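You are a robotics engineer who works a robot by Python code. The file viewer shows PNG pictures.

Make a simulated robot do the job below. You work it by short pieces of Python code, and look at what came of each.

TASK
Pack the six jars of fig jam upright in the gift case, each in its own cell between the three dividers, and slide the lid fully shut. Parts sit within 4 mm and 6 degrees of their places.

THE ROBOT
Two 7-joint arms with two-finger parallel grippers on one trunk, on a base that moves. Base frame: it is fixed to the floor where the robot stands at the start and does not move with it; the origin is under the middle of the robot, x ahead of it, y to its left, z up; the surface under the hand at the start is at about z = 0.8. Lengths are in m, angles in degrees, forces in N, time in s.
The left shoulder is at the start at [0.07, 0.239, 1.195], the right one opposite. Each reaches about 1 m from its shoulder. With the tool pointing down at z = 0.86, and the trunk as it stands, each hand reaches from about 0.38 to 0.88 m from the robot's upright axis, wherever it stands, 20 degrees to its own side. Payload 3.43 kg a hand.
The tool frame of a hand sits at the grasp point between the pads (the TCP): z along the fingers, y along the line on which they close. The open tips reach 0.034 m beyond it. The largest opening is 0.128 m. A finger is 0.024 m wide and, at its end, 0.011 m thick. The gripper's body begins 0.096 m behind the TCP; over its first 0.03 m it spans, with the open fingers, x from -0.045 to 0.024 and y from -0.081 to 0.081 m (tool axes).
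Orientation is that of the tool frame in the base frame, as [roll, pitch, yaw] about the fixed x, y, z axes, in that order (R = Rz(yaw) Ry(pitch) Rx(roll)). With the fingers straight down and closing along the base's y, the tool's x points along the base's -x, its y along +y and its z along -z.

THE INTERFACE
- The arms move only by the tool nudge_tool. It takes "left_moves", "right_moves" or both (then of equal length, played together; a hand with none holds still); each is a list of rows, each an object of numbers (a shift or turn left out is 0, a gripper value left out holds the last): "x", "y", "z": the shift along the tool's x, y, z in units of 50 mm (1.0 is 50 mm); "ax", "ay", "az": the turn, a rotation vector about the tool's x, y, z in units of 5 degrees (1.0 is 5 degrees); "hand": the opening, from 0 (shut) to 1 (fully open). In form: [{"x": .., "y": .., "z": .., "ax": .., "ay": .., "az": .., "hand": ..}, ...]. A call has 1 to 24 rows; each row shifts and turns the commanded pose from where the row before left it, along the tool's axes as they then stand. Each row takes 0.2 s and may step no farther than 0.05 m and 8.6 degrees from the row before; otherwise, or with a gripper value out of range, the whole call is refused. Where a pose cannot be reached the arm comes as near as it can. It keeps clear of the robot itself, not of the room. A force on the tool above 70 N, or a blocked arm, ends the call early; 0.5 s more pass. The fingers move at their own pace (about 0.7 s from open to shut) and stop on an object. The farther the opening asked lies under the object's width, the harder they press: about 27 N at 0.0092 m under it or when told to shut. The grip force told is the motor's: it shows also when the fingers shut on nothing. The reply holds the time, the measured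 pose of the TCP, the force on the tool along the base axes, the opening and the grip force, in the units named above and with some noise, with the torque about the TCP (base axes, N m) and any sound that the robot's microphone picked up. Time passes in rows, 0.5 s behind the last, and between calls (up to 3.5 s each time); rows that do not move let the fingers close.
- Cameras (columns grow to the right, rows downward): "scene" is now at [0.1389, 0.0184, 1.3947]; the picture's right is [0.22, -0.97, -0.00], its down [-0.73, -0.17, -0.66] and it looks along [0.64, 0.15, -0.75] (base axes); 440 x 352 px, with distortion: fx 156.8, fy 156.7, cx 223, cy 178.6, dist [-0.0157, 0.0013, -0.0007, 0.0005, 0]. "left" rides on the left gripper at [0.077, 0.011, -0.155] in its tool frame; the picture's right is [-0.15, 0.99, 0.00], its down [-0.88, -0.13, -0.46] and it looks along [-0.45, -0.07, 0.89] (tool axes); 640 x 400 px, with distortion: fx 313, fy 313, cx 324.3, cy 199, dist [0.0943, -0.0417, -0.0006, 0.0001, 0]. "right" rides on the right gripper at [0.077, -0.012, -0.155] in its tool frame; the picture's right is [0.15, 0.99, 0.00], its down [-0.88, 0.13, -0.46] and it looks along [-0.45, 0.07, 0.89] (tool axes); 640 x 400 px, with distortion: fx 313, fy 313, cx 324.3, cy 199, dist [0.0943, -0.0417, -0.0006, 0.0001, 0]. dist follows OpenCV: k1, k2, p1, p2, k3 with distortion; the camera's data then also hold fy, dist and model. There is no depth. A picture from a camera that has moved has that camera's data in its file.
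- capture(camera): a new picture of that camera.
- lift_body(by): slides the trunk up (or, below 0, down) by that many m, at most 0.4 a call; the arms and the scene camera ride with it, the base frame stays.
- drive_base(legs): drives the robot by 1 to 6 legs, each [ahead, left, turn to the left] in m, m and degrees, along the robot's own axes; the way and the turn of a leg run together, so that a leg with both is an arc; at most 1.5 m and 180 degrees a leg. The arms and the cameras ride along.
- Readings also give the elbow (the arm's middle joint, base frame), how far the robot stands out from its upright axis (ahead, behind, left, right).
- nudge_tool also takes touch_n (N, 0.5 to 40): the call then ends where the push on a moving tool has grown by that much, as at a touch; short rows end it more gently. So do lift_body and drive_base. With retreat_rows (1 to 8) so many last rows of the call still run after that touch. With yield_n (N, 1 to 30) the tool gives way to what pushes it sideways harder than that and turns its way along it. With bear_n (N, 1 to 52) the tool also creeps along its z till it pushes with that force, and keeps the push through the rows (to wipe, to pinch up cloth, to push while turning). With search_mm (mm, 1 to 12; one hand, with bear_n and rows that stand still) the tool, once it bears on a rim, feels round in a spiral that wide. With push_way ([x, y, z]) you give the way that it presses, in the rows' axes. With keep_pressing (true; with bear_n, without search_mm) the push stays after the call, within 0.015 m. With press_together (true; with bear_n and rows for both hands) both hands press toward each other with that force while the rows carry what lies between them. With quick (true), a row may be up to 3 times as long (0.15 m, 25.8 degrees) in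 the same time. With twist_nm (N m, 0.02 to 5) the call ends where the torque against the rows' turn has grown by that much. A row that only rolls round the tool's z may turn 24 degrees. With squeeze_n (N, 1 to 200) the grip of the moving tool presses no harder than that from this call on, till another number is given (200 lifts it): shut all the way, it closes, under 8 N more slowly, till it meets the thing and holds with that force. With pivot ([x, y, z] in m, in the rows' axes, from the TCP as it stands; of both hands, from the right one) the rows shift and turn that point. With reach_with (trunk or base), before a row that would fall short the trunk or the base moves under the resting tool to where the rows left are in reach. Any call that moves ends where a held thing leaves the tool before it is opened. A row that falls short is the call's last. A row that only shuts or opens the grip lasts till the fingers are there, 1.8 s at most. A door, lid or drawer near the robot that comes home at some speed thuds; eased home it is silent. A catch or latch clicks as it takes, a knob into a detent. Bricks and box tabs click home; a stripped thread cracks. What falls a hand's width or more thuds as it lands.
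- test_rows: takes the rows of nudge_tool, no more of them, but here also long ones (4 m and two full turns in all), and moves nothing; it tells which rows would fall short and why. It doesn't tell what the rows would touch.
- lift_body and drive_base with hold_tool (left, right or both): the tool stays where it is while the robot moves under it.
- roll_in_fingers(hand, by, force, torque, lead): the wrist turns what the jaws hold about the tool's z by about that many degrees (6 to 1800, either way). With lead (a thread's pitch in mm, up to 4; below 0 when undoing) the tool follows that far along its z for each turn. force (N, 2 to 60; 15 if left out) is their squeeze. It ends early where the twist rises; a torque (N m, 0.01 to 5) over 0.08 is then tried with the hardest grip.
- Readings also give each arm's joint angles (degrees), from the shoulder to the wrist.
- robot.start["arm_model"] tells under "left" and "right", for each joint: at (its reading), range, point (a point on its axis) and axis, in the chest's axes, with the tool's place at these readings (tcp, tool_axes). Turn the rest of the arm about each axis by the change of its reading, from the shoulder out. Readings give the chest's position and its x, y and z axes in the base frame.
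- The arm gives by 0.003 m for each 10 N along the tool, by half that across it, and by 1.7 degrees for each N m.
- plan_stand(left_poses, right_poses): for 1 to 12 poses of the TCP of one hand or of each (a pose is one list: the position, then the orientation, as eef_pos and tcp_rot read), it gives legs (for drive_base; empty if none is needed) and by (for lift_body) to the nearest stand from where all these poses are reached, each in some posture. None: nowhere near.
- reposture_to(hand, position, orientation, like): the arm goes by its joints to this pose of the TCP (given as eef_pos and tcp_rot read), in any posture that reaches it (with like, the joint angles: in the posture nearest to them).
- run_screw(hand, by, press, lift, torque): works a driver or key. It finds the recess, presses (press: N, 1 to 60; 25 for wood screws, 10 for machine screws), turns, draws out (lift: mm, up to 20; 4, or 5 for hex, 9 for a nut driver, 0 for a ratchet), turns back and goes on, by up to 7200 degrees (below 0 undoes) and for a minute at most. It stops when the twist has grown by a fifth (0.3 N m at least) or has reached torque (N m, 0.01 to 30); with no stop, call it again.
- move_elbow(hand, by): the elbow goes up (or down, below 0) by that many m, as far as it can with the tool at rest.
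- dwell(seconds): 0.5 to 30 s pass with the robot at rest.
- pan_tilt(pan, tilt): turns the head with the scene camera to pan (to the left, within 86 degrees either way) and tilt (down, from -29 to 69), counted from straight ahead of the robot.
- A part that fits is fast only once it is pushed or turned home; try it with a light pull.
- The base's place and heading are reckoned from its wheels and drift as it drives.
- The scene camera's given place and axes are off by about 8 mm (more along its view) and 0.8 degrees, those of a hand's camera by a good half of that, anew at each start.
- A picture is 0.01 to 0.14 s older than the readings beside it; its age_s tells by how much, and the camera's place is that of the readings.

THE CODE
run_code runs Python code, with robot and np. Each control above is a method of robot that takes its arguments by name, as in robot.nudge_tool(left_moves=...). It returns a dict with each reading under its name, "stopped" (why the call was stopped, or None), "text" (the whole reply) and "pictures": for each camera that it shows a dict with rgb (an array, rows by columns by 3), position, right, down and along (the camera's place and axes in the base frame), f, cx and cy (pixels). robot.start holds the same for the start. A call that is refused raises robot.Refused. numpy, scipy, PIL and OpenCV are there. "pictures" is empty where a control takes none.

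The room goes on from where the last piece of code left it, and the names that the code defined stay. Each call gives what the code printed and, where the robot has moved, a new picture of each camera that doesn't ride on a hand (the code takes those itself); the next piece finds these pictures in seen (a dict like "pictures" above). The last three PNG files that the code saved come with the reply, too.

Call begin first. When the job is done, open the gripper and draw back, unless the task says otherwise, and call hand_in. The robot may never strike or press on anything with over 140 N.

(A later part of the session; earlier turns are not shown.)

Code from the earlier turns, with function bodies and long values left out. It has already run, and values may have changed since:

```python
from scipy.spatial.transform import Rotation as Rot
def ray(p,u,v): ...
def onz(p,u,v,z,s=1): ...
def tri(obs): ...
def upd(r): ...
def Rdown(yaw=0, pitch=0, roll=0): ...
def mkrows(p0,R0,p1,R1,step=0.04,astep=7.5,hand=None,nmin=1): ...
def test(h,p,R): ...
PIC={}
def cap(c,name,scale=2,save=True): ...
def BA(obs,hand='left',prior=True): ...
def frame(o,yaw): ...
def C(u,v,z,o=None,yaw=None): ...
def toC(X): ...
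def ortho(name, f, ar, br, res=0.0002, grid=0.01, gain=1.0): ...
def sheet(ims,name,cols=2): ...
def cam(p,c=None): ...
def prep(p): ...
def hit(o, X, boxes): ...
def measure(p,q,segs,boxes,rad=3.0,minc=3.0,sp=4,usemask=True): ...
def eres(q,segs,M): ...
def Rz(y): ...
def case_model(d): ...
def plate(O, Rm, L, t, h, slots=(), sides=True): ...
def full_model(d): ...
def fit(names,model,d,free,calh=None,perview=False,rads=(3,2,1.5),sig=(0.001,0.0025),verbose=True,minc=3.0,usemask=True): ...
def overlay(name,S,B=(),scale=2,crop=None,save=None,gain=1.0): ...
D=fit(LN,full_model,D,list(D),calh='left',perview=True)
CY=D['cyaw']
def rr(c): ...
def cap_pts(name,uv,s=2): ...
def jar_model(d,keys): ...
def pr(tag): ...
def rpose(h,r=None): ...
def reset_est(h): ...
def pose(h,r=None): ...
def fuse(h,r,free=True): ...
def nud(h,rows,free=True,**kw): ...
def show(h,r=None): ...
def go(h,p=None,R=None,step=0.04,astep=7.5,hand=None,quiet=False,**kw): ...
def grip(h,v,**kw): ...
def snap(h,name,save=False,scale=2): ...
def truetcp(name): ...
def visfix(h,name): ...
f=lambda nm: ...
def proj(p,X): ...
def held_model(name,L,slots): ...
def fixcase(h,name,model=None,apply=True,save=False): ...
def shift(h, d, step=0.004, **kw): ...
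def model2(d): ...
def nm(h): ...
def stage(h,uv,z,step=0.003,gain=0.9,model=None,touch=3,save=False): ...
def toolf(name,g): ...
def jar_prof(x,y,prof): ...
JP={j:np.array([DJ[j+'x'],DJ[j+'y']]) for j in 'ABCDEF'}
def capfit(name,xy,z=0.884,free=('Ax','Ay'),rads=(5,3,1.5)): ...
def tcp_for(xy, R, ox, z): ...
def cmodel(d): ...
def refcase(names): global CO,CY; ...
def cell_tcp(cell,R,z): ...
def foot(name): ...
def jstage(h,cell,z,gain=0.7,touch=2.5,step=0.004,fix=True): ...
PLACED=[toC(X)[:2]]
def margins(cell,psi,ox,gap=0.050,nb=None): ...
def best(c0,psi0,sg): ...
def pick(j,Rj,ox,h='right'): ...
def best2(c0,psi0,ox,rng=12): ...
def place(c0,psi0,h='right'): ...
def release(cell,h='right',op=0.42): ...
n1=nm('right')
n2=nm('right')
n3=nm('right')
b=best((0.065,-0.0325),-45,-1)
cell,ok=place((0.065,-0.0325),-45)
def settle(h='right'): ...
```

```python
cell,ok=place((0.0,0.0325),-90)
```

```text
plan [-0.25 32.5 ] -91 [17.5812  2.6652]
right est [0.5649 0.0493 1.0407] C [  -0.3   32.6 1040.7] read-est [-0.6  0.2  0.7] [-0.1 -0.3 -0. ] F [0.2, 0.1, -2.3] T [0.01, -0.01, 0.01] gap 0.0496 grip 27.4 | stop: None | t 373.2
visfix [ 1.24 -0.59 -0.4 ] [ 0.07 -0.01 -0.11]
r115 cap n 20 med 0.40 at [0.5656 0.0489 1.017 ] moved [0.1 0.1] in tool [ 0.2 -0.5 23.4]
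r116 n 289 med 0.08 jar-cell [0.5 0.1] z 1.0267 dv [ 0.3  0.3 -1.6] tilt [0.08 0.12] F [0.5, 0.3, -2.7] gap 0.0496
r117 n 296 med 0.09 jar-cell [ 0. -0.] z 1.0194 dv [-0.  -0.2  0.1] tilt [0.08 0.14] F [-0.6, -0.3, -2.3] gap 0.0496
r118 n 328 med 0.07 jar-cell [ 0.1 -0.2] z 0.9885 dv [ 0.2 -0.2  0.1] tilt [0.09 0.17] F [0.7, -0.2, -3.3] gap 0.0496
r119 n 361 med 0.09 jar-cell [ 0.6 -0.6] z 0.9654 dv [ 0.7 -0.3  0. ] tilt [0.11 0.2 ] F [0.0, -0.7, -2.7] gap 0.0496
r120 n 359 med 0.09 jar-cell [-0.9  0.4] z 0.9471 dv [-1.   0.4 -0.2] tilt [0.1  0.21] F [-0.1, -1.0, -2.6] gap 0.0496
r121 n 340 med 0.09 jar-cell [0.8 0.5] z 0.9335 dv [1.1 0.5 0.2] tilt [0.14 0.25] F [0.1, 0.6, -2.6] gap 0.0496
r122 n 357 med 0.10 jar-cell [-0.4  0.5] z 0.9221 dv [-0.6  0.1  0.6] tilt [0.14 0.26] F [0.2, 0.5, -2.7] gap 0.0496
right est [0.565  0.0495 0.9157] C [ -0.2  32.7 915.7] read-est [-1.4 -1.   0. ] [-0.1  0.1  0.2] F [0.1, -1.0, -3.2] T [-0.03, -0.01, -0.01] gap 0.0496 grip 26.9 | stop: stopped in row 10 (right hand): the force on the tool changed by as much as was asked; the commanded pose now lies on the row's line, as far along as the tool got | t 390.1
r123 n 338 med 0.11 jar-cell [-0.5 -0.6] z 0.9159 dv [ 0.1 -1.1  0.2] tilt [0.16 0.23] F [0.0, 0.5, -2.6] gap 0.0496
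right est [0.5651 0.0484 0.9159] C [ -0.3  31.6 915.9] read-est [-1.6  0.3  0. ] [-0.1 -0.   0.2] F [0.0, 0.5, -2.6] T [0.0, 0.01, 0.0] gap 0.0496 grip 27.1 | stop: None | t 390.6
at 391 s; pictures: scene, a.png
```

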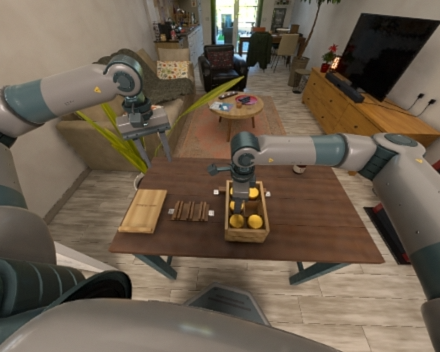

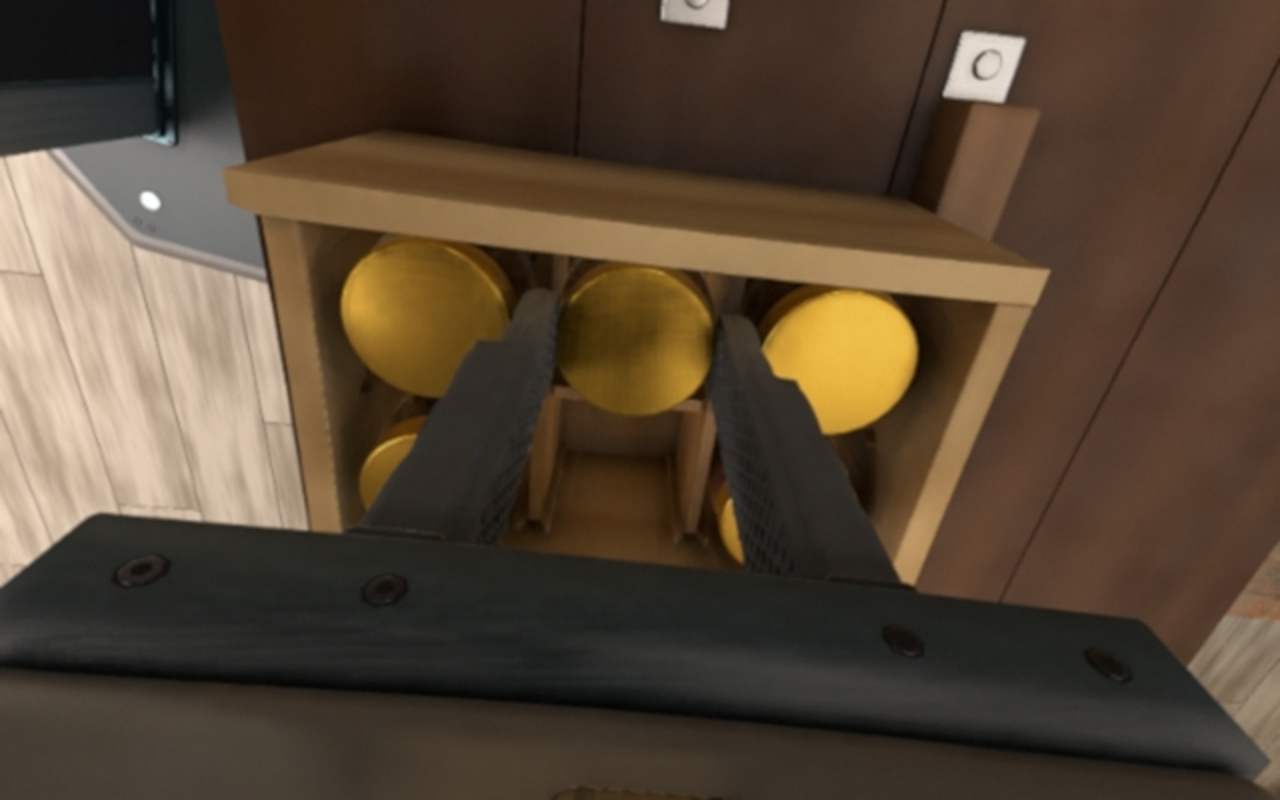

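```python
import warnings;warnings.filterwarnings('ignore')
settle();release(cell)
pick('E',Rdown(CY-90),0.0)
```

```text
Fz -3.6
Fz 2.7
right est [0.5651 0.0484 0.9151] C [ -0.3  31.6 915.1] read-est [ 0.  -0.7  0.5] [-0.1  0.3  0.1] F [0.2, -0.5, 0.1] T [0.01, -0.01, -0.03] gap 0.0537 grip 0.1 | stop: None | t 394.0
right est [0.5649 0.0484 0.9549] C [ -0.5  31.6 954.9] read-est [-1.7  0.  -1.9] [-0.   0.3  0.1] F [0.4, -0.4, -0.1] T [-0.02, -0.03, 0.02] gap 0.0537 grip 0.2 | stop: None | t 396.3
r124 n 286 med 0.11 tcp in case [   0.47   31.43 1029.38] yaw -91.12 tilt [0.15 0.19]
visfix [ 0.98 -0.1  -0.36] [-0.04 -0.03 -0.03]
r124 cap n 29 med 0.11 at [0.4988 0.0362 0.892 ] moved [-3.3  0.2] in tool [ -1.5 -68.6 137.2]
r124 cap n 11 med 0.07 at [ 0.5135 -0.0266  0.892 ] moved [-0.2 -0.1] in tool [-65.9 -64.2 137. ]
r124 cap n 36 med 0.11 at [0.6312 0.061  0.892 ] moved [3.  0.7] in tool [  1.5  66.1 137.6]
r124 cap n 18 med 0.13 at [ 0.639  -0.0019  0.892 ] moved [-0.1  0.3] in tool [-61.8  63.7 137.4]
r124 cap n 35 med 0.16 at [0.5654 0.0482 0.892 ] moved [ 0.4 -1.1] in tool [ -0.4  -0.9 137.4]
placed [[-67.7, 31.6], [-64.6, -32.8], [67.0, 32.0], [63.4, -31.3], [-0.0, 31.4]]
right est [ 0.9012 -0.2279  0.9499] C [ 280.2 -301.   949.9] read-est [-0.3  0.5 -0.2] [-0.1 -0.   0.1] F [0.5, 0.3, 0.7] T [0.0, 0.04, 0.01] gap 0.0714 grip 0.0 | stop: None | t 403.3
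r125 cap n 36 med 0.17 at [ 0.9001 -0.2288  0.884 ] moved [-1.3 -0.6] in tool [-0.6 -1.2 65.9]
right est [ 0.8996 -0.2289  0.9069] C [ 278.5 -301.7  906.9] read-est [-1.1 -0.3 -0.1] [-0.1 -0.   0.1] F [0.5, -0.1, 0.0] T [-0.04, 0.01, 0.0] gap 0.0714 grip 0.0 | stop: None | t 406.4
r126 cap n 33 med 0.09 at [ 0.9007 -0.2296  0.884 ] moved [ 0.6 -0.8] in tool [-0.9  1.  22.9]
r127 cap n 33 med 0.14 at [ 0.9006 -0.2287  0.884 ] moved [-0.1  0.9] in tool [ 0.9  0.3 22.8]
r128 cap n 35 med 0.16 at [ 0.9003 -0.2285  0.884 ] moved [-0.3  0.2] in tool [ 0.4 -0.2 22.8]
right est [ 0.9006 -0.2289  0.9068] C [ 279.4 -301.9  906.8] read-est [-1.3 -0.4 -0.7] [-0.1  0.1  0.1] F [0.7, -0.2, 0.0] T [-0.01, 0.0, -0.01] gap 0.0566 grip 0.1 | stop: None | t 409.6
right est [ 0.9006 -0.2289  0.9068] C [ 279.4 -301.9  906.8] read-est [-1.5 -0.6 -0.5] [-0.3 -0.1  0.1] F [0.8, -0.7, -0.1] T [-0.01, 0.03, 0.0] gap 0.0496 grip 27.0 | stop: None | t 410.6
r129 cap n 28 med 0.20 at [ 0.9   -0.229  0.884] moved [-0.3 -0.5] in tool [ 0.  -0.6 22.8]
right est [ 0.9004 -0.229   0.9265] C [ 279.2 -301.9  926.5] read-est [-0.9 -0.3 -1.1] [-0.2 -0.1  0.1] F [-0.1, -0.1, -3.1] T [0.02, 0.03, 0.01] gap 0.0496 grip 26.9 | stop: None | t 412.9
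r130 cap n 27 med 0.23 at [ 0.8996 -0.229   0.904 ] moved [-0.4  0. ] in tool [ 0.2 -0.7 22.5]
right est [ 0.9004 -0.229   0.9265] C [ 279.2 -301.9  926.5] read-est [-1.  -0.4 -1. ] [-0.2 -0.1  0.1] F [0.8, 0.1, -3.2] T [-0.04, 0.02, -0.02] gap 0.0496 grip 26.6 | stop: None | t 413.4
at 413 s; pictures: scene, b.png, a.png
```

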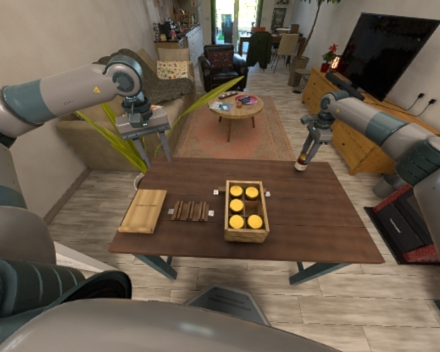

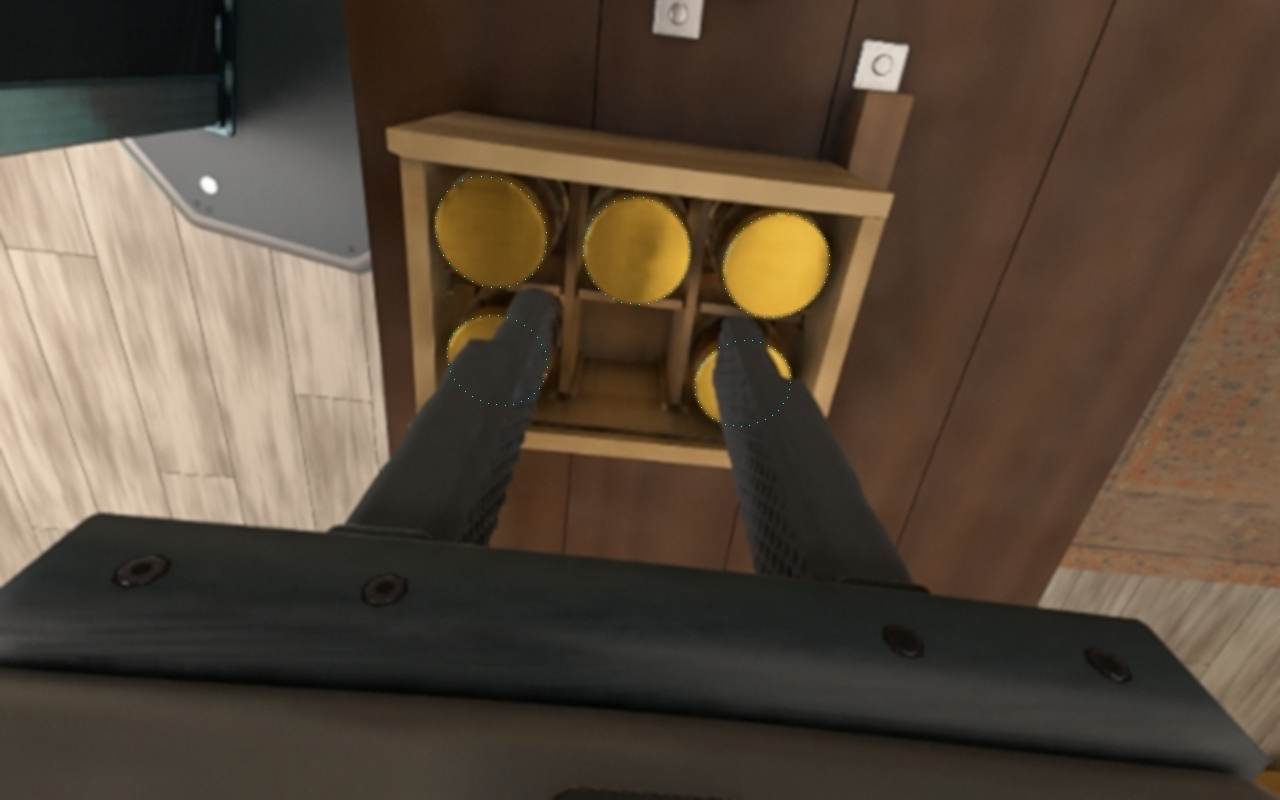

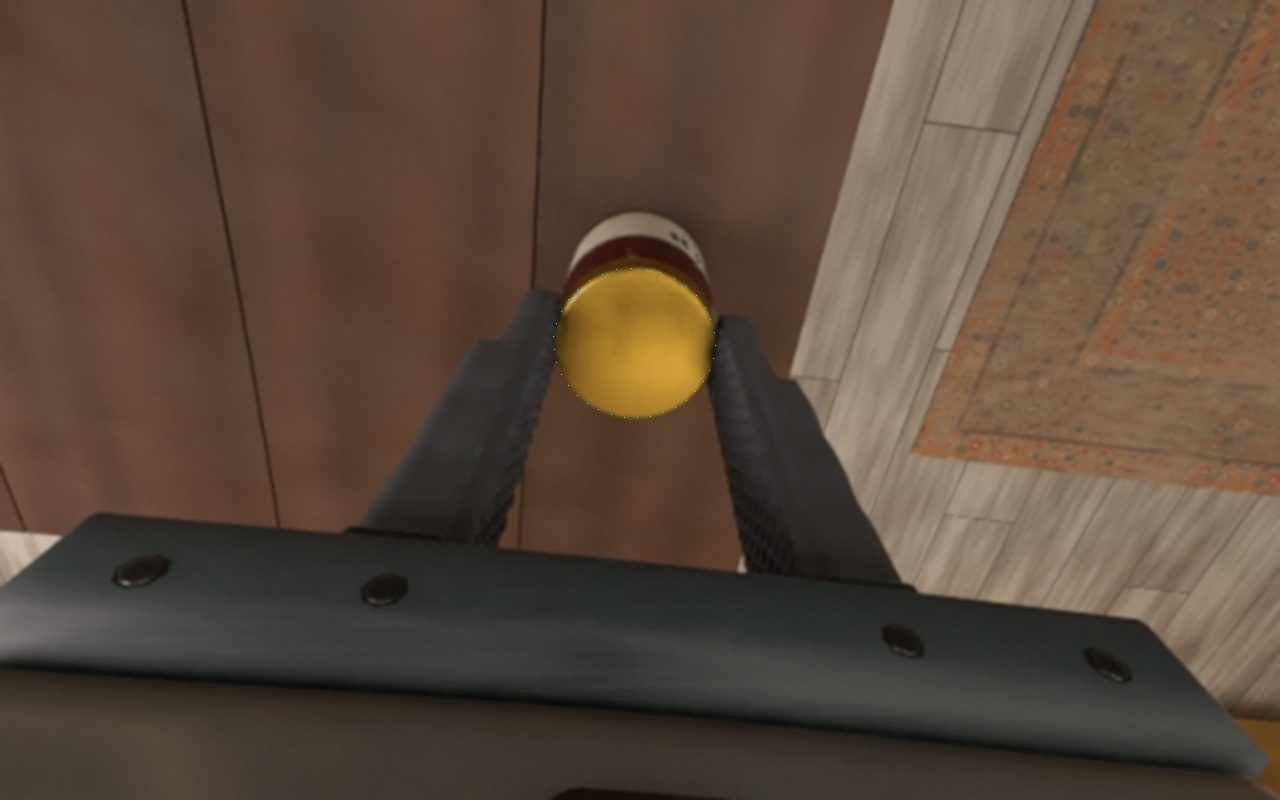

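```python
cell,ok=place((0.0,-0.0325),-90)
```

```text
plan [ -0.5 -32.5] -89 [17.3421  2.373 ]
right est [ 0.576  -0.0143  1.0401] C [  -0.9  -32.  1040.1] read-est [-0.8  0.3  0. ] [-0.   0.2 -0.2] F [-0.1, -0.1, -3.5] T [0.01, 0.0, 0.0] gap 0.0496 grip 26.8 | stop: None | t 418.5
visfix [ 0.11 -0.95  0.36] [-0.02 -0.   -0.1 ]
r131 cap n 25 med 0.21 at [ 0.5754 -0.0153  1.0176] moved [-0.1  0. ] in tool [ 0.1 -0.6 22.8]
r132 n 233 med 0.10 jar-cell [1.  0.1] z 1.0273 dv [ 1.3  0.4 -0.5] tilt [-0.06 -0.02] F [-1.1, -0.1, -3.0] gap 0.0496
r133 n 235 med 0.09 jar-cell [0.1 0.2] z 1.0192 dv [-0.2  0.1  0.4] tilt [-0.07 -0.03] F [0.7, 0.2, -2.5] gap 0.0496
r134 n 244 med 0.07 jar-cell [ 0.5 -0.5] z 0.9872 dv [ 0.6 -0.4 -0.6] tilt [-0.06 -0.02] F [-0.6, 1.2, -3.8] gap 0.0496
r135 n 262 med 0.08 jar-cell [ 0.8 -0.2] z 0.9642 dv [ 0.6  0.  -0.6] tilt [-0.07  0.01] F [-0.3, 0.2, -2.0] gap 0.0496
r136 n 305 med 0.10 jar-cell [-0.3  0.5] z 0.9462 dv [-0.6  0.5 -0.6] tilt [-0.09  0.03] F [-0.2, 0.2, -2.8] gap 0.0496
r137 n 333 med 0.10 jar-cell [ 0.2 -0. ] z 0.9329 dv [ 0.5 -0.2 -0. ] tilt [-0.1   0.05] F [0.9, -0.3, -3.1] gap 0.0496
r138 n 354 med 0.12 jar-cell [-0.6  0.9] z 0.9220 dv [-0.7  0.7  1.1] tilt [-0.12  0.06] F [-1.1, 1.3, -3.3] gap 0.0496
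r139 n 310 med 0.11 jar-cell [ 0.5 -0.3] z 0.9137 dv [ 1.3 -0.9  0.1] tilt [-0.18  0.06] F [-0.8, -0.4, -0.7] gap 0.0496
right est [ 0.5777 -0.0148  0.9137] C [  0.7 -32.8 913.7] read-est [-0.9  0.6  0.3] [-0.2  0.1  0. ] F [-0.8, -0.4, -0.7] T [-0.06, 0.07, -0.03] gap 0.0496 grip 26.8 | stop: None | t 435.8
at 436 s; pictures: scene, a.png
```

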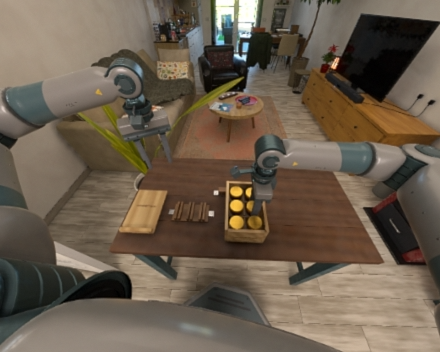

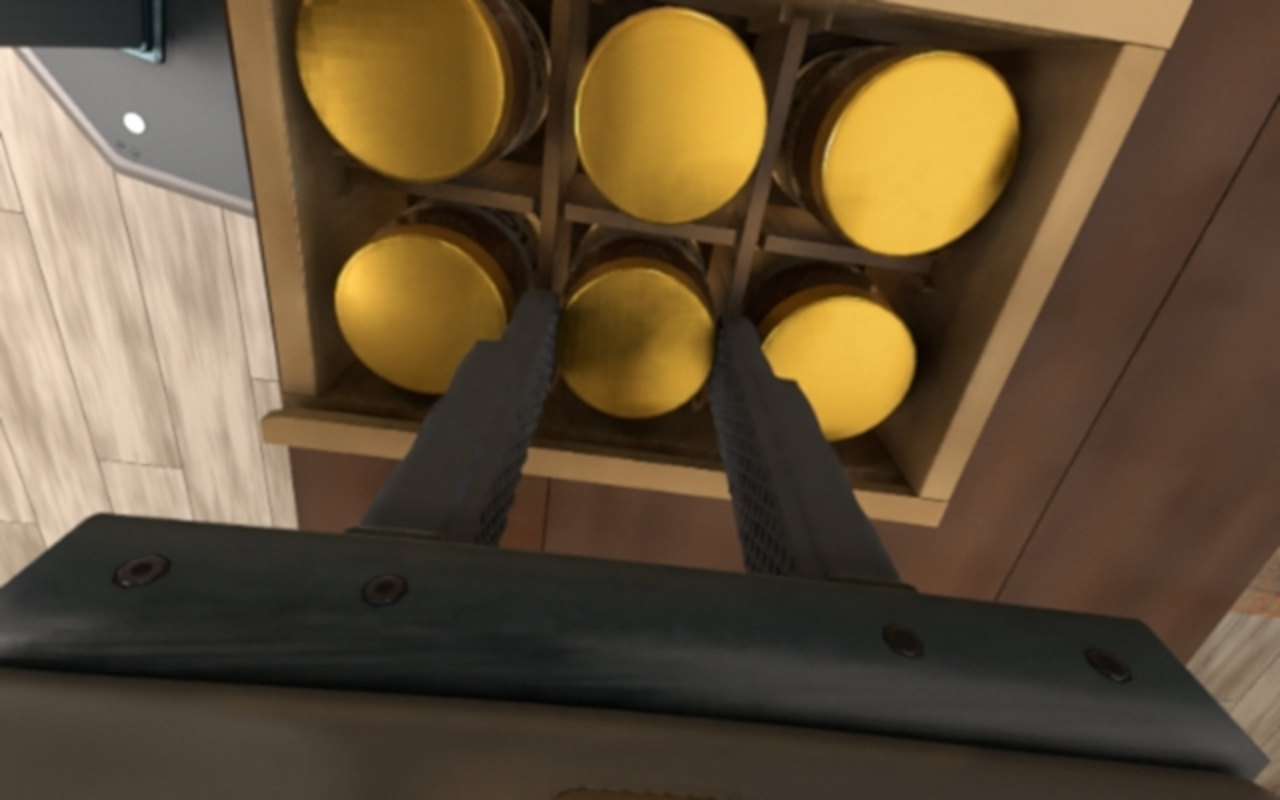

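```python
settle()
grip('right',0.0,squeeze_n=4)
release(cell,op=0.43)
grip('right',1.0,squeeze_n=200)
go('right',C(0.03,-0.005,1.03),Rdown(CY-5,-15));na=nm('right');fixcase('right',na,cmodel)
go('right',C(0.0,-0.035,1.03),Rdown(CY-90,-15));nb=nm('right');fixcase('right',nb,cmodel)
def inner_model(d):
    S=[];B=case_model(D)[1];a=np.linspace(0,2*np.pi,37)
    for i in range(6):
        X=np.array([C(d['u%d'%i]+0.0252*np.cos(t),d['v%d'%i]+0.0252*np.sin(t),d['z%d'%i]) for t in a]);S+=list(zip(X[:-1],X[1:]))
    return S,B
dd={}
for i,c0 in enumerate(PLACED): dd['u%d'%i],dd['v%d'%i],dd['z%d'%i]=c0[0],c0[1],0.892
dd=fit([na,nb],inner_model,dd,list(dd),minc=10)
sheet([overlay(n,inner_model(dd)[0],scale=2,crop=(150,0,500,300)) for n in(na,nb)],'a')
```

```text
Fz -0.3
right est [ 0.5777 -0.0148  0.9137] C [  0.7 -32.8 913.7] read-est [-0.9  0.4  0.4] [-0.1 -0.1 -0.1] F [-1.3, 0.4, -0.8] T [0.02, 0.09, -0.02] gap 0.0502 grip 5.1 | stop: None | t 437.1
right est [ 0.5777 -0.0148  0.9137] C [  0.7 -32.8 913.7] read-est [ 0.2  1.5 -1.1] [-0.2  0.   0. ] F [0.7, 0.0, 0.9] T [0.0, -0.02, 0.01] gap 0.0561 grip 0.1 | stop: None | t 438.6
right est [ 0.5776 -0.0147  0.9537] C [  0.6 -32.8 953.7] read-est [-0.2  0.9 -0. ] [-0.3  0.1 -0.1] F [-0.2, -0.1, 0.1] T [-0.03, 0.01, 0.04] gap 0.0544 grip 0.0 | stop: None | t 441.2
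r140 n 269 med 0.09 tcp in case [  -0.43  -33.03 1027.73] yaw -89.26 tilt [-0.15 -0.  ]
visfix [-0.74 -0.47 -0.88] [-0.06 -0.02 -0.1 ]
r140 cap n 26 med 0.15 at [0.4986 0.036  0.892 ] moved [-0.2 -0.2] in tool [ 65.3 -66.3 135.9]
r140 cap n 36 med 0.12 at [ 0.5104 -0.0271  0.892 ] moved [-3.1 -0.5] in tool [  1.1 -66.9 135.9]
r140 cap n 36 med 0.21 at [0.6311 0.061  0.892 ] moved [-0.  0.] in tool [ 64.1  68.6 135.6]
r140 cap n 36 med 0.19 at [ 0.6433 -0.0012  0.892 ] moved [4.3 0.8] in tool [  0.8  68.5 135.6]
r140 cap n 36 med 0.21 at [0.5652 0.0483 0.892 ] moved [-0.1  0. ] in tool [ 64.4   1.5 135.8]
r140 cap n 36 med 0.10 at [ 0.5771 -0.0143  0.892 ] moved [0.6 0.4] in tool [  0.7   1.  135.7]
placed [[-67.9, 31.5], [-67.7, -32.7], [67.0, 32.1], [67.7, -31.3], [-0.2, 31.5], [0.2, -32.2]]
right est [ 0.5766 -0.0152  1.0277] C [  -0.4  -33.  1027.7] read-est [-0.4 -0.5 -1.7] [ 0.3 -0.1  0. ] F [0.3, -0.5, 0.0] T [-0.03, 0.02, -0.03] gap 0.1277 grip 0.0 | stop: None | t 443.9
right est [0.6008 0.0181 1.0299] C [  29.3   -4.7 1029.9] read-est [-1.3  0.4 -0.3] [-0.1 -0.2  0.3] F [0.8, 0.4, 0.1] T [-0.02, -0.01, -0.03] gap 0.1277 grip 0.1 | stop: None | t 446.9
r141 n 343 med 0.10 tcp in case [  29.11   -5.08 1029.99] yaw -4.82 tilt [-14.67  -1.54]
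visfix [-0.16 -0.46  0.13] [-0.04 -0.04  0.09]
right est [ 0.5775 -0.0167  1.0295] C [   0.2  -34.6 1029.5] read-est [ 0.2  0.7 -0.9] [-0. -0.  0.] F [-0.2, 0.2, 0.2] T [0.0, -0.04, 0.0] gap 0.1277 grip 0.0 | stop: None | t 450.4
r142 n 323 med 0.09 tcp in case [   1.75  -34.33 1029.46] yaw -90.05 tilt [-2.65 14.58]
visfix [ 1.5   0.59 -0.04] [-0.01 -0.02 -0.07]
r141 211 med err 0.15 
r142 196 med err 0.16 
{'u0': -0.0675, 'v0': 0.0314, 'z0': 0.8938, 'u1': -0.0677, 'v1': -0.0325, 'z1': 0.8922, 'u2': 0.0671, 'v2': 0.032, 'z2': 0.8915, 'u3': 0.0677, 'v3': -0.0315, 'z3': 0.8915, 'u4': 0.0001, 'v4': 0.031, 'z4': 0.8925, 'u5': 0.0002, 'v5': -0.0323, 'z5': 0.8919}
at 451 s; pictures: scene, b.png, a.png
```

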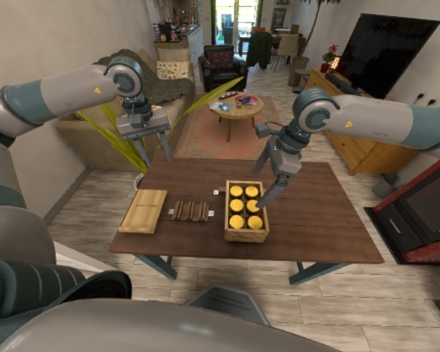

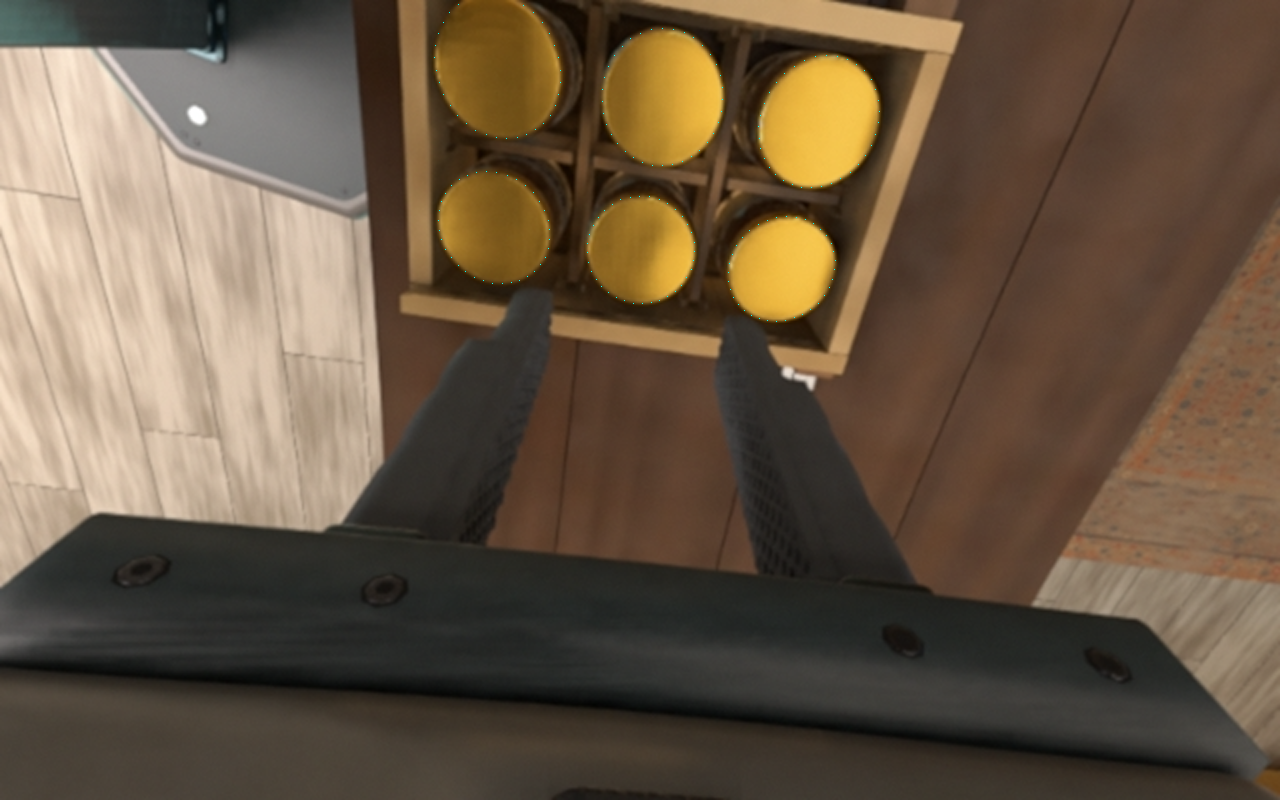

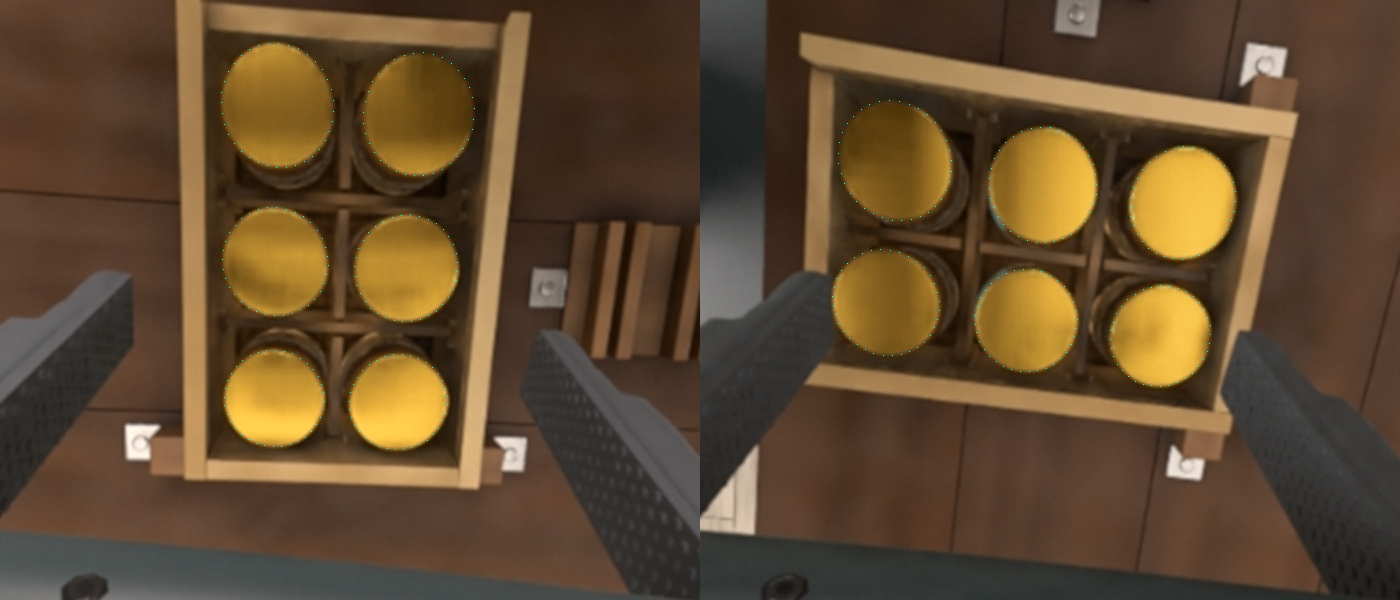

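```python
go('right',[0.62,-0.33,1.08],Rdown(0),step=0.04)
r=upd(robot.drive_base(legs=[[-0.25,0,0]]));print([l for l in r['text'].split('\n') if 'robot x' in l or 'eef' in l],r['stopped'])
for h in('left','right'):reset_est(h)
go('left',C(-0.10,0.40,0.97),Rdown(CY,25),hand=1.0)
snap('left','k1',True)
go('left',C(-0.06,0.27,0.96),Rdown(CY+75,28))
snap('left','k2',True)
go('left',C(-0.02,0.39,1.0),Rdown(CY,-15))
snap('left','k3',True)
```

```text
right est [ 0.6192 -0.3309  1.0801] C [ -15.7 -351.3 1080.1] read-est [-0.6 -0.8  0. ] [-0.1 -0.1  0.2] F [-0.9, 0.1, 0.1] T [-0.03, 0.02, 0.01] gap 0.1277 grip 0.1 | stop: None | t 453.9
['left_eef_pos: [0.3409, 0.336, 1.0521]', 'right_eef_pos: [0.3665, -0.3344, 1.0802]', 'robot x, y, heading: [-0.1394, -0.0041, 0.3]'] None
left est [0.4015 0.3929 0.9698] C [-98.7 400.  969.8] read-est [ 1.2  0.2 -0.2] [ 0.1  0.  -0.1] F [-0.1, 0.3, 0.1] T [0.01, 0.02, 0.01] gap 0.1279 grip 0.1 | stop: None | t 457.9
left est [0.4632 0.2724 0.9604] C [-59.9 270.4 960.4] read-est [0.  0.4 0.3] [-0.1  0.1  0.2] F [0.2, -0.2, -0.2] T [-0.03, 0.0, -0.03] gap 0.1279 grip 0.1 | stop: None | t 461.9
left est [0.4805 0.3976 0.9984] C [-20.2 390.3 998.4] read-est [-0.3  0.2 -1.4] [ 0.1  0.  -0.2] F [-0.2, -0.3, -0.3] T [0.06, -0.04, 0.01] gap 0.1279 grip 0.0 | stop: None | t 465.3
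at 466 s; pictures: scene, k1.png, k2.png, k3.png
```

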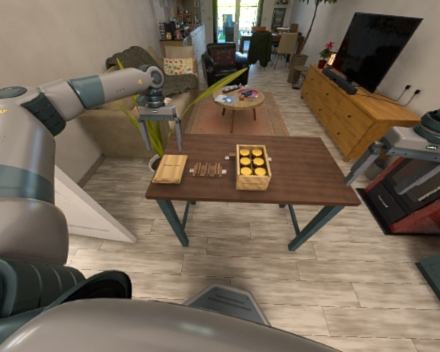

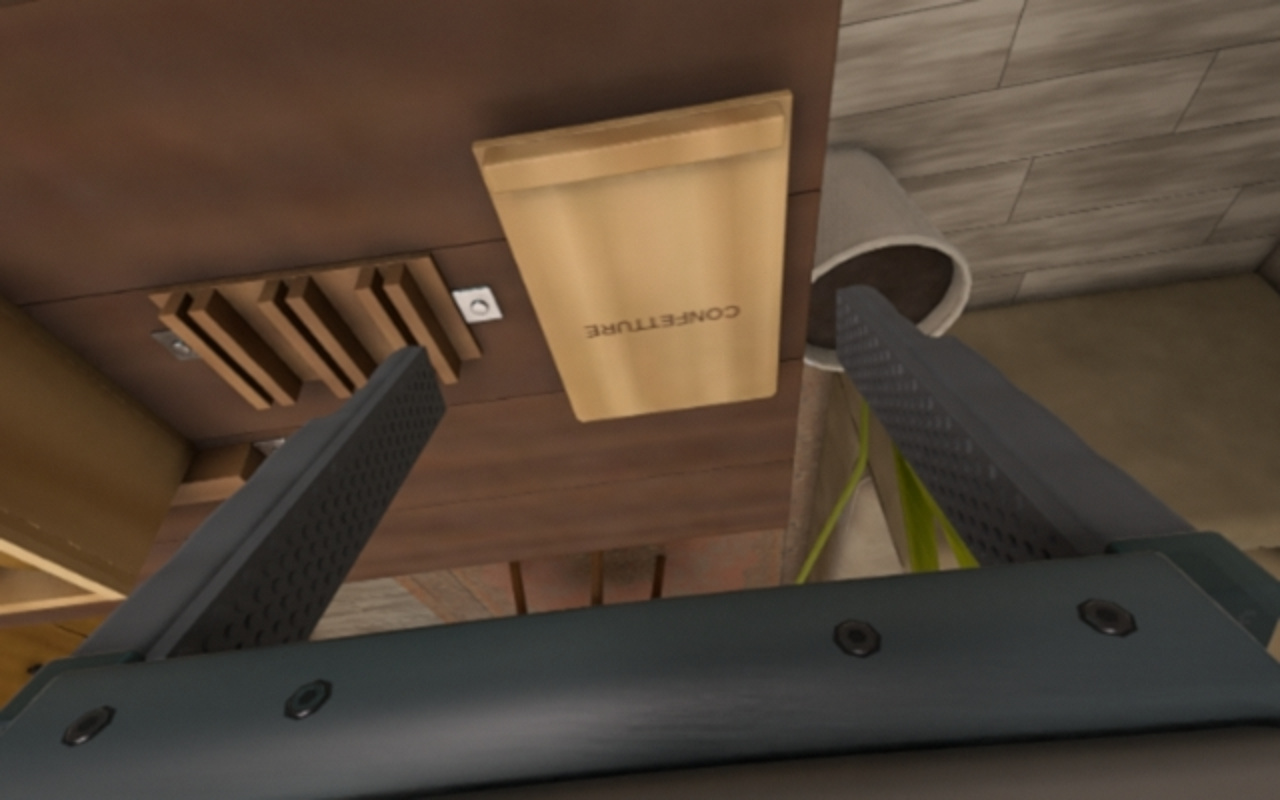

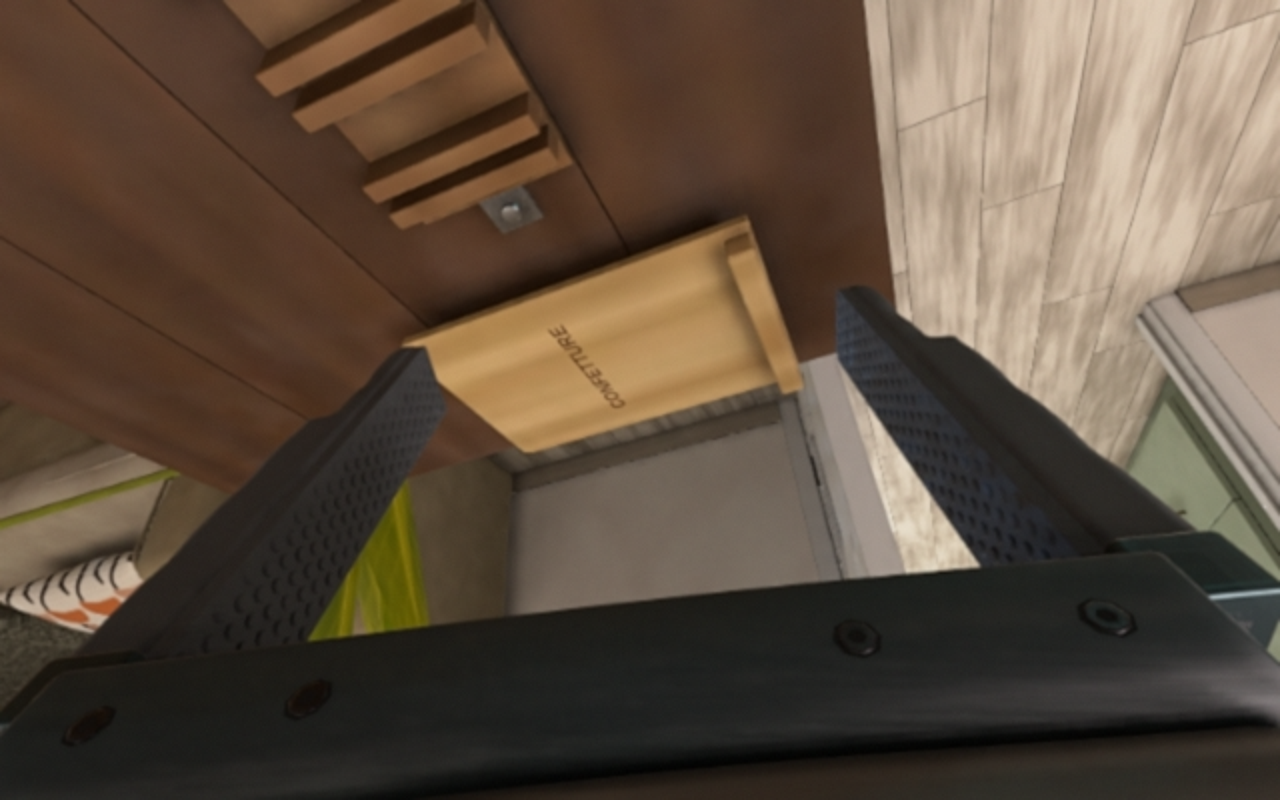

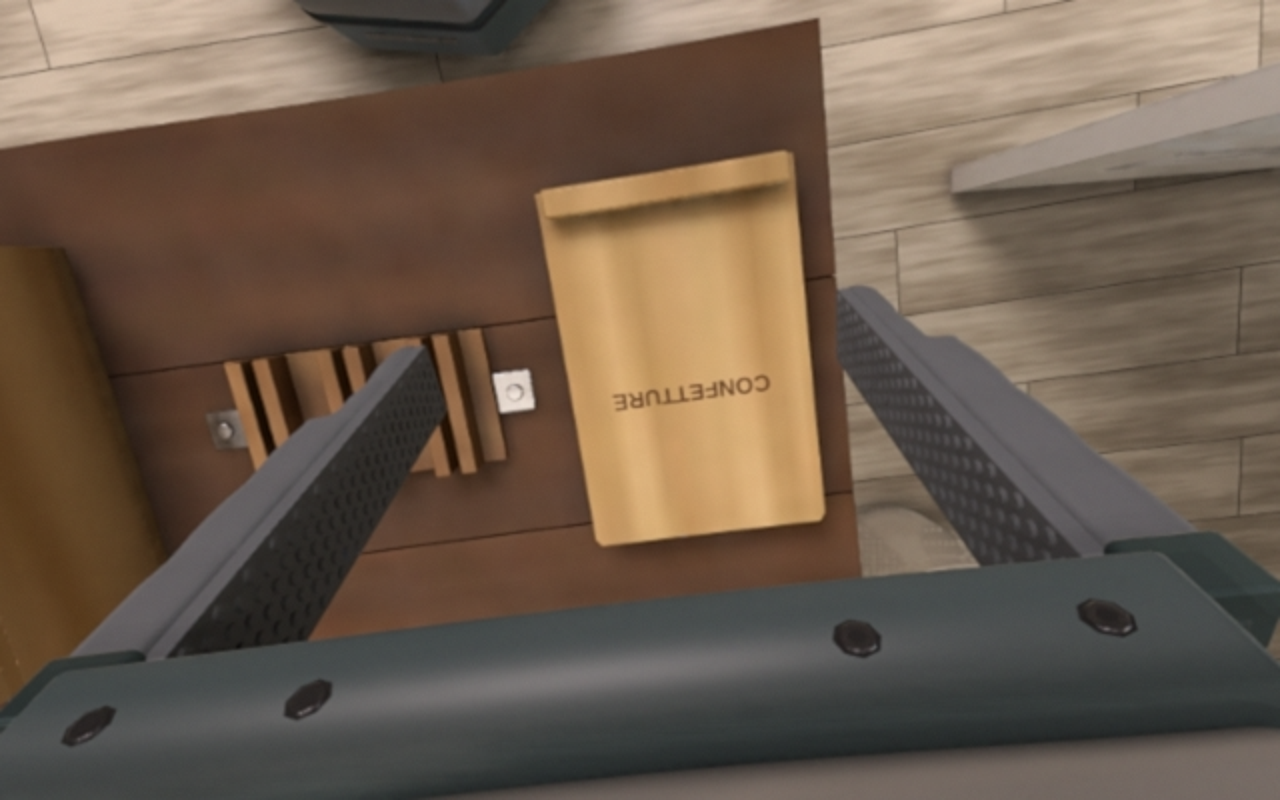

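```python
def lid_geom(O,Rm,d):
    # O: middle of the near top edge of the plate; x forward
    L=d['lL'];W=d['lW']/2;t=d['lt'];bw=d['bw'];bl=d['bl']/2;bh=d['bh'];b0=d['b0'];S=[]
    for s in(1,-1):
        S+=[((0,s*W,0),(L-0.008,s*W,0)),((0,s*W,-t),(L-0.008,s*W,-t)),((b0,s*bl,bh),(b0+bw,s*bl,bh))]
    S+=[((L,-W+0.006,0),(L,W-0.006,0)),((0,-W,-t),(0,W,-t)),((b0,-bl,bh),(b0,bl,bh)),((b0+bw,-bl,bh),(b0+bw,bl,bh))]
    B=[((0,-W,-t),(L,W,0)),((b0,-bl,0),(b0+bw,bl,bh))]
    return [(O+Rm@np.array(a),O+Rm@np.array(b)) for a,b in S],[(O,Rm,a,b) for a,b in B]
def lid_model(d):
    return lid_geom(np.array([d['lx'],d['ly'],d['lz']]),Rot.from_euler('xyz',[d['lR'],d['lP'],d['lyaw']],degrees=True).as_matrix(),d)
c=lambda n,u,v:(cam(PIC[n]),u,v,2)
a1=tri([c('k1',474,143),c('k2',748,217),c('k3',536,195)]);a2=tri([c('k1',497,192),c('k2',727,255),c('k3',549,219)]);a3=tri([c('k1',782,148),c('k2',785,394),c('k3',788,181)]);a4=tri([c('k1',774,397),c('k2',530,453),c('k3',824,519)]);a5=tri([c('k1',791,91),c('k3',793,153)])
for a in(a1,a2,a3,a4,a5):print(toC(a[0])*1e3,a[1])
m=(a1[0]+a5[0])/2
DL=dict(lx=m[0],ly=m[1],lz=0.825,lyaw=10.85,lR=0.,lP=0.,lL=0.2,lW=0.134,lt=0.005,bw=0.014,bl=0.122,bh=0.012,b0=0.0)
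fr=['lx','ly','lz','lyaw','lL','lW','lt','bw','bl','bh']
DL=fit(['k1','k2','k3'],lid_model,DL,fr,perview=True,rads=(4,3,2,1.5),sig=(0.0007,0.002))
DL0=fit(['l0','l1','l2','l3','l7','t0','t2'],lid_model,DL,fr,rads=(5,3,2,1.5))
sheet([overlay('k1',*lid_model(DL),scale=4,crop=(220,30,420,220)),overlay('k2',*lid_model(DL),scale=4,crop=(220,70,420,260))],'a')
```

```text
[-97.3902 341.3052 824.5873] [0.0006, 0.0003, 0.0004]
[-83.3402 347.4963 838.0906] [0.0008, 0.0004, 0.0009]
[-84.7703 467.1018 842.2348] [0.0009, 0.001, 0.0013]
[ 98.0081 472.5621 830.151 ] [0.001, 0.0009, 0.0011]
[-97.9268 473.5613 824.0634] [0.0009, 0.0009]
k1 202 med err 0.08 [0.1  0.31 0.37 0.05 0.07 0.02]
k2 179 med err 0.06 [-0.03  0.07 -0.72 -0.11  0.1  -0.02]
k3 176 med err 0.07 [-0.07 -0.38  0.35 -0.07 -0.05  0.03]
{'lx': 0.4014, 'ly': 0.3996, 'lz': 0.8265, 'lyaw': 10.7516, 'lL': 0.1993, 'lW': 0.133, 'lt': 0.0045, 'bw': 0.0133, 'bl': 0.127, 'bh': 0.0137}
l0 122 med err 0.25 
l1 183 med err 0.33 
l2 105 med err 0.19 
l3 110 med err 0.08 
l7 223 med err 0.07 
t0 168 med err 0.11 
t2 176 med err 0.24 
{'lx': 0.4008, 'ly': 0.403, 'lz': 0.8251, 'lyaw': 10.9002, 'lL': 0.2003, 'lW': 0.1337, 'lt': 0.0, 'bw': 0.0136, 'bl': 0.1235, 'bh': 0.0137}
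at 466 s; pictures: a.png
```

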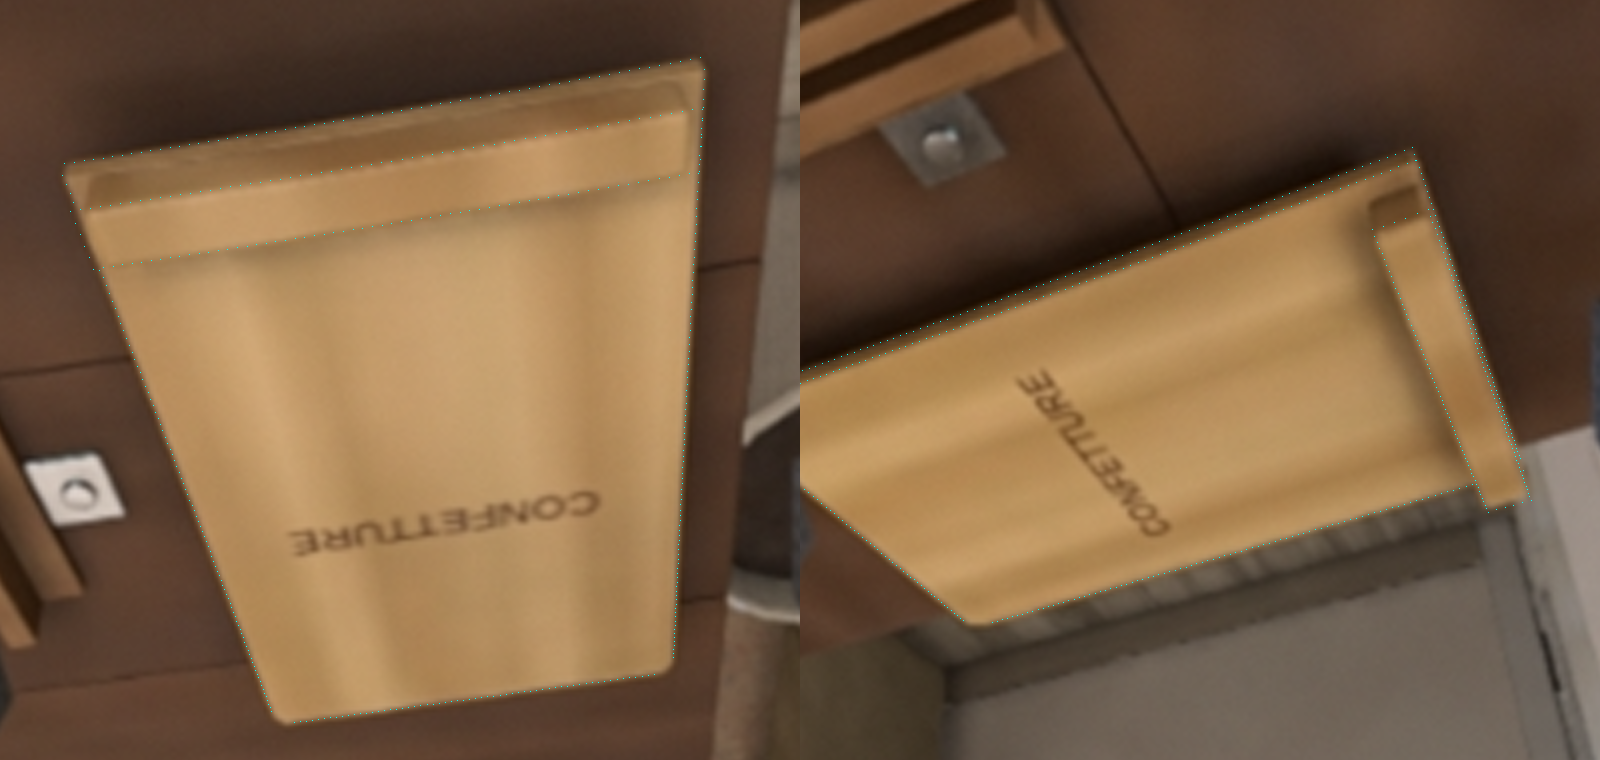

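```python
go('right',C(-0.13,0.0,1.02),Rdown(CY,10),step=0.04)
n1=nm('right');snap('right',n1)
go('right',C(-0.17,0.0,0.95),Rdown(CY,35))
n2=nm('right');snap('right',n2,True)
go('right',C(-0.10,-0.04,0.975),Rdown(CY+35,20))
n3=nm('right');snap('right',n3,True)
d=fit([n1],case_model,D,['cx','cy','cyaw'],rads=(8,5,3),verbose=False);D.update(d)
refcase([n1,n2,n3])
print(D['cx'],D['cy'],D['cyaw'])
sheet([ortho(n2,lambda a,b:C(-0.105,a,b),(0.08,0.045),(0.885,0.915),0.00005,0.005,gain=1.2),ortho(n2,lambda a,b:C(-0.105,a,b),(-0.045,-0.08),(0.885,0.915),0.00005,0.005,gain=1.2),
ortho(n3,lambda a,b:C(a,0.0625,b),(-0.11,-0.075),(0.885,0.915),0.00005,0.005,gain=1.2),ortho(n1,lambda a,b:C(b,a,0.909),(0.08,0.045),(-0.115,-0.085),0.00005,0.005,gain=1.2)],'a')
```

```text
right est [ 0.4455 -0.0051  1.0189] C [-127.5    0.7 1018.9] read-est [ 1.4  0.7 -0.6] [-0.2  0.  -0. ] F [0.1, -0.6, -1.5] T [0.01, 0.03, 0.0] gap 0.1277 grip 0.1 | stop: None | t 468.2
right est [ 0.4044 -0.0133  0.95  ] C [-169.4    0.   950. ] read-est [0.8 0.2 0. ] [ 0.1 -0.1 -0.2] F [-0.9, -0.3, 0.2] T [-0.03, -0.05, -0.01] gap 0.1277 grip 0.0 | stop: None | t 470.1
right est [ 0.4799 -0.04    0.9759] C [-100.   -39.9  975.9] read-est [-0.   0.1  1.5] [-0.   0.1 -0.1] F [-0.3, 0.5, -0.2] T [-0.01, -0.01, -0.01] gap 0.1277 grip 0.1 | stop: None | t 472.5
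case moved -0.3 1.1 0.02
0.5724439696730848 0.016306630512557742 10.58998278060306
at 473 s; pictures: scene, r144.png, r145.png, a.png
```

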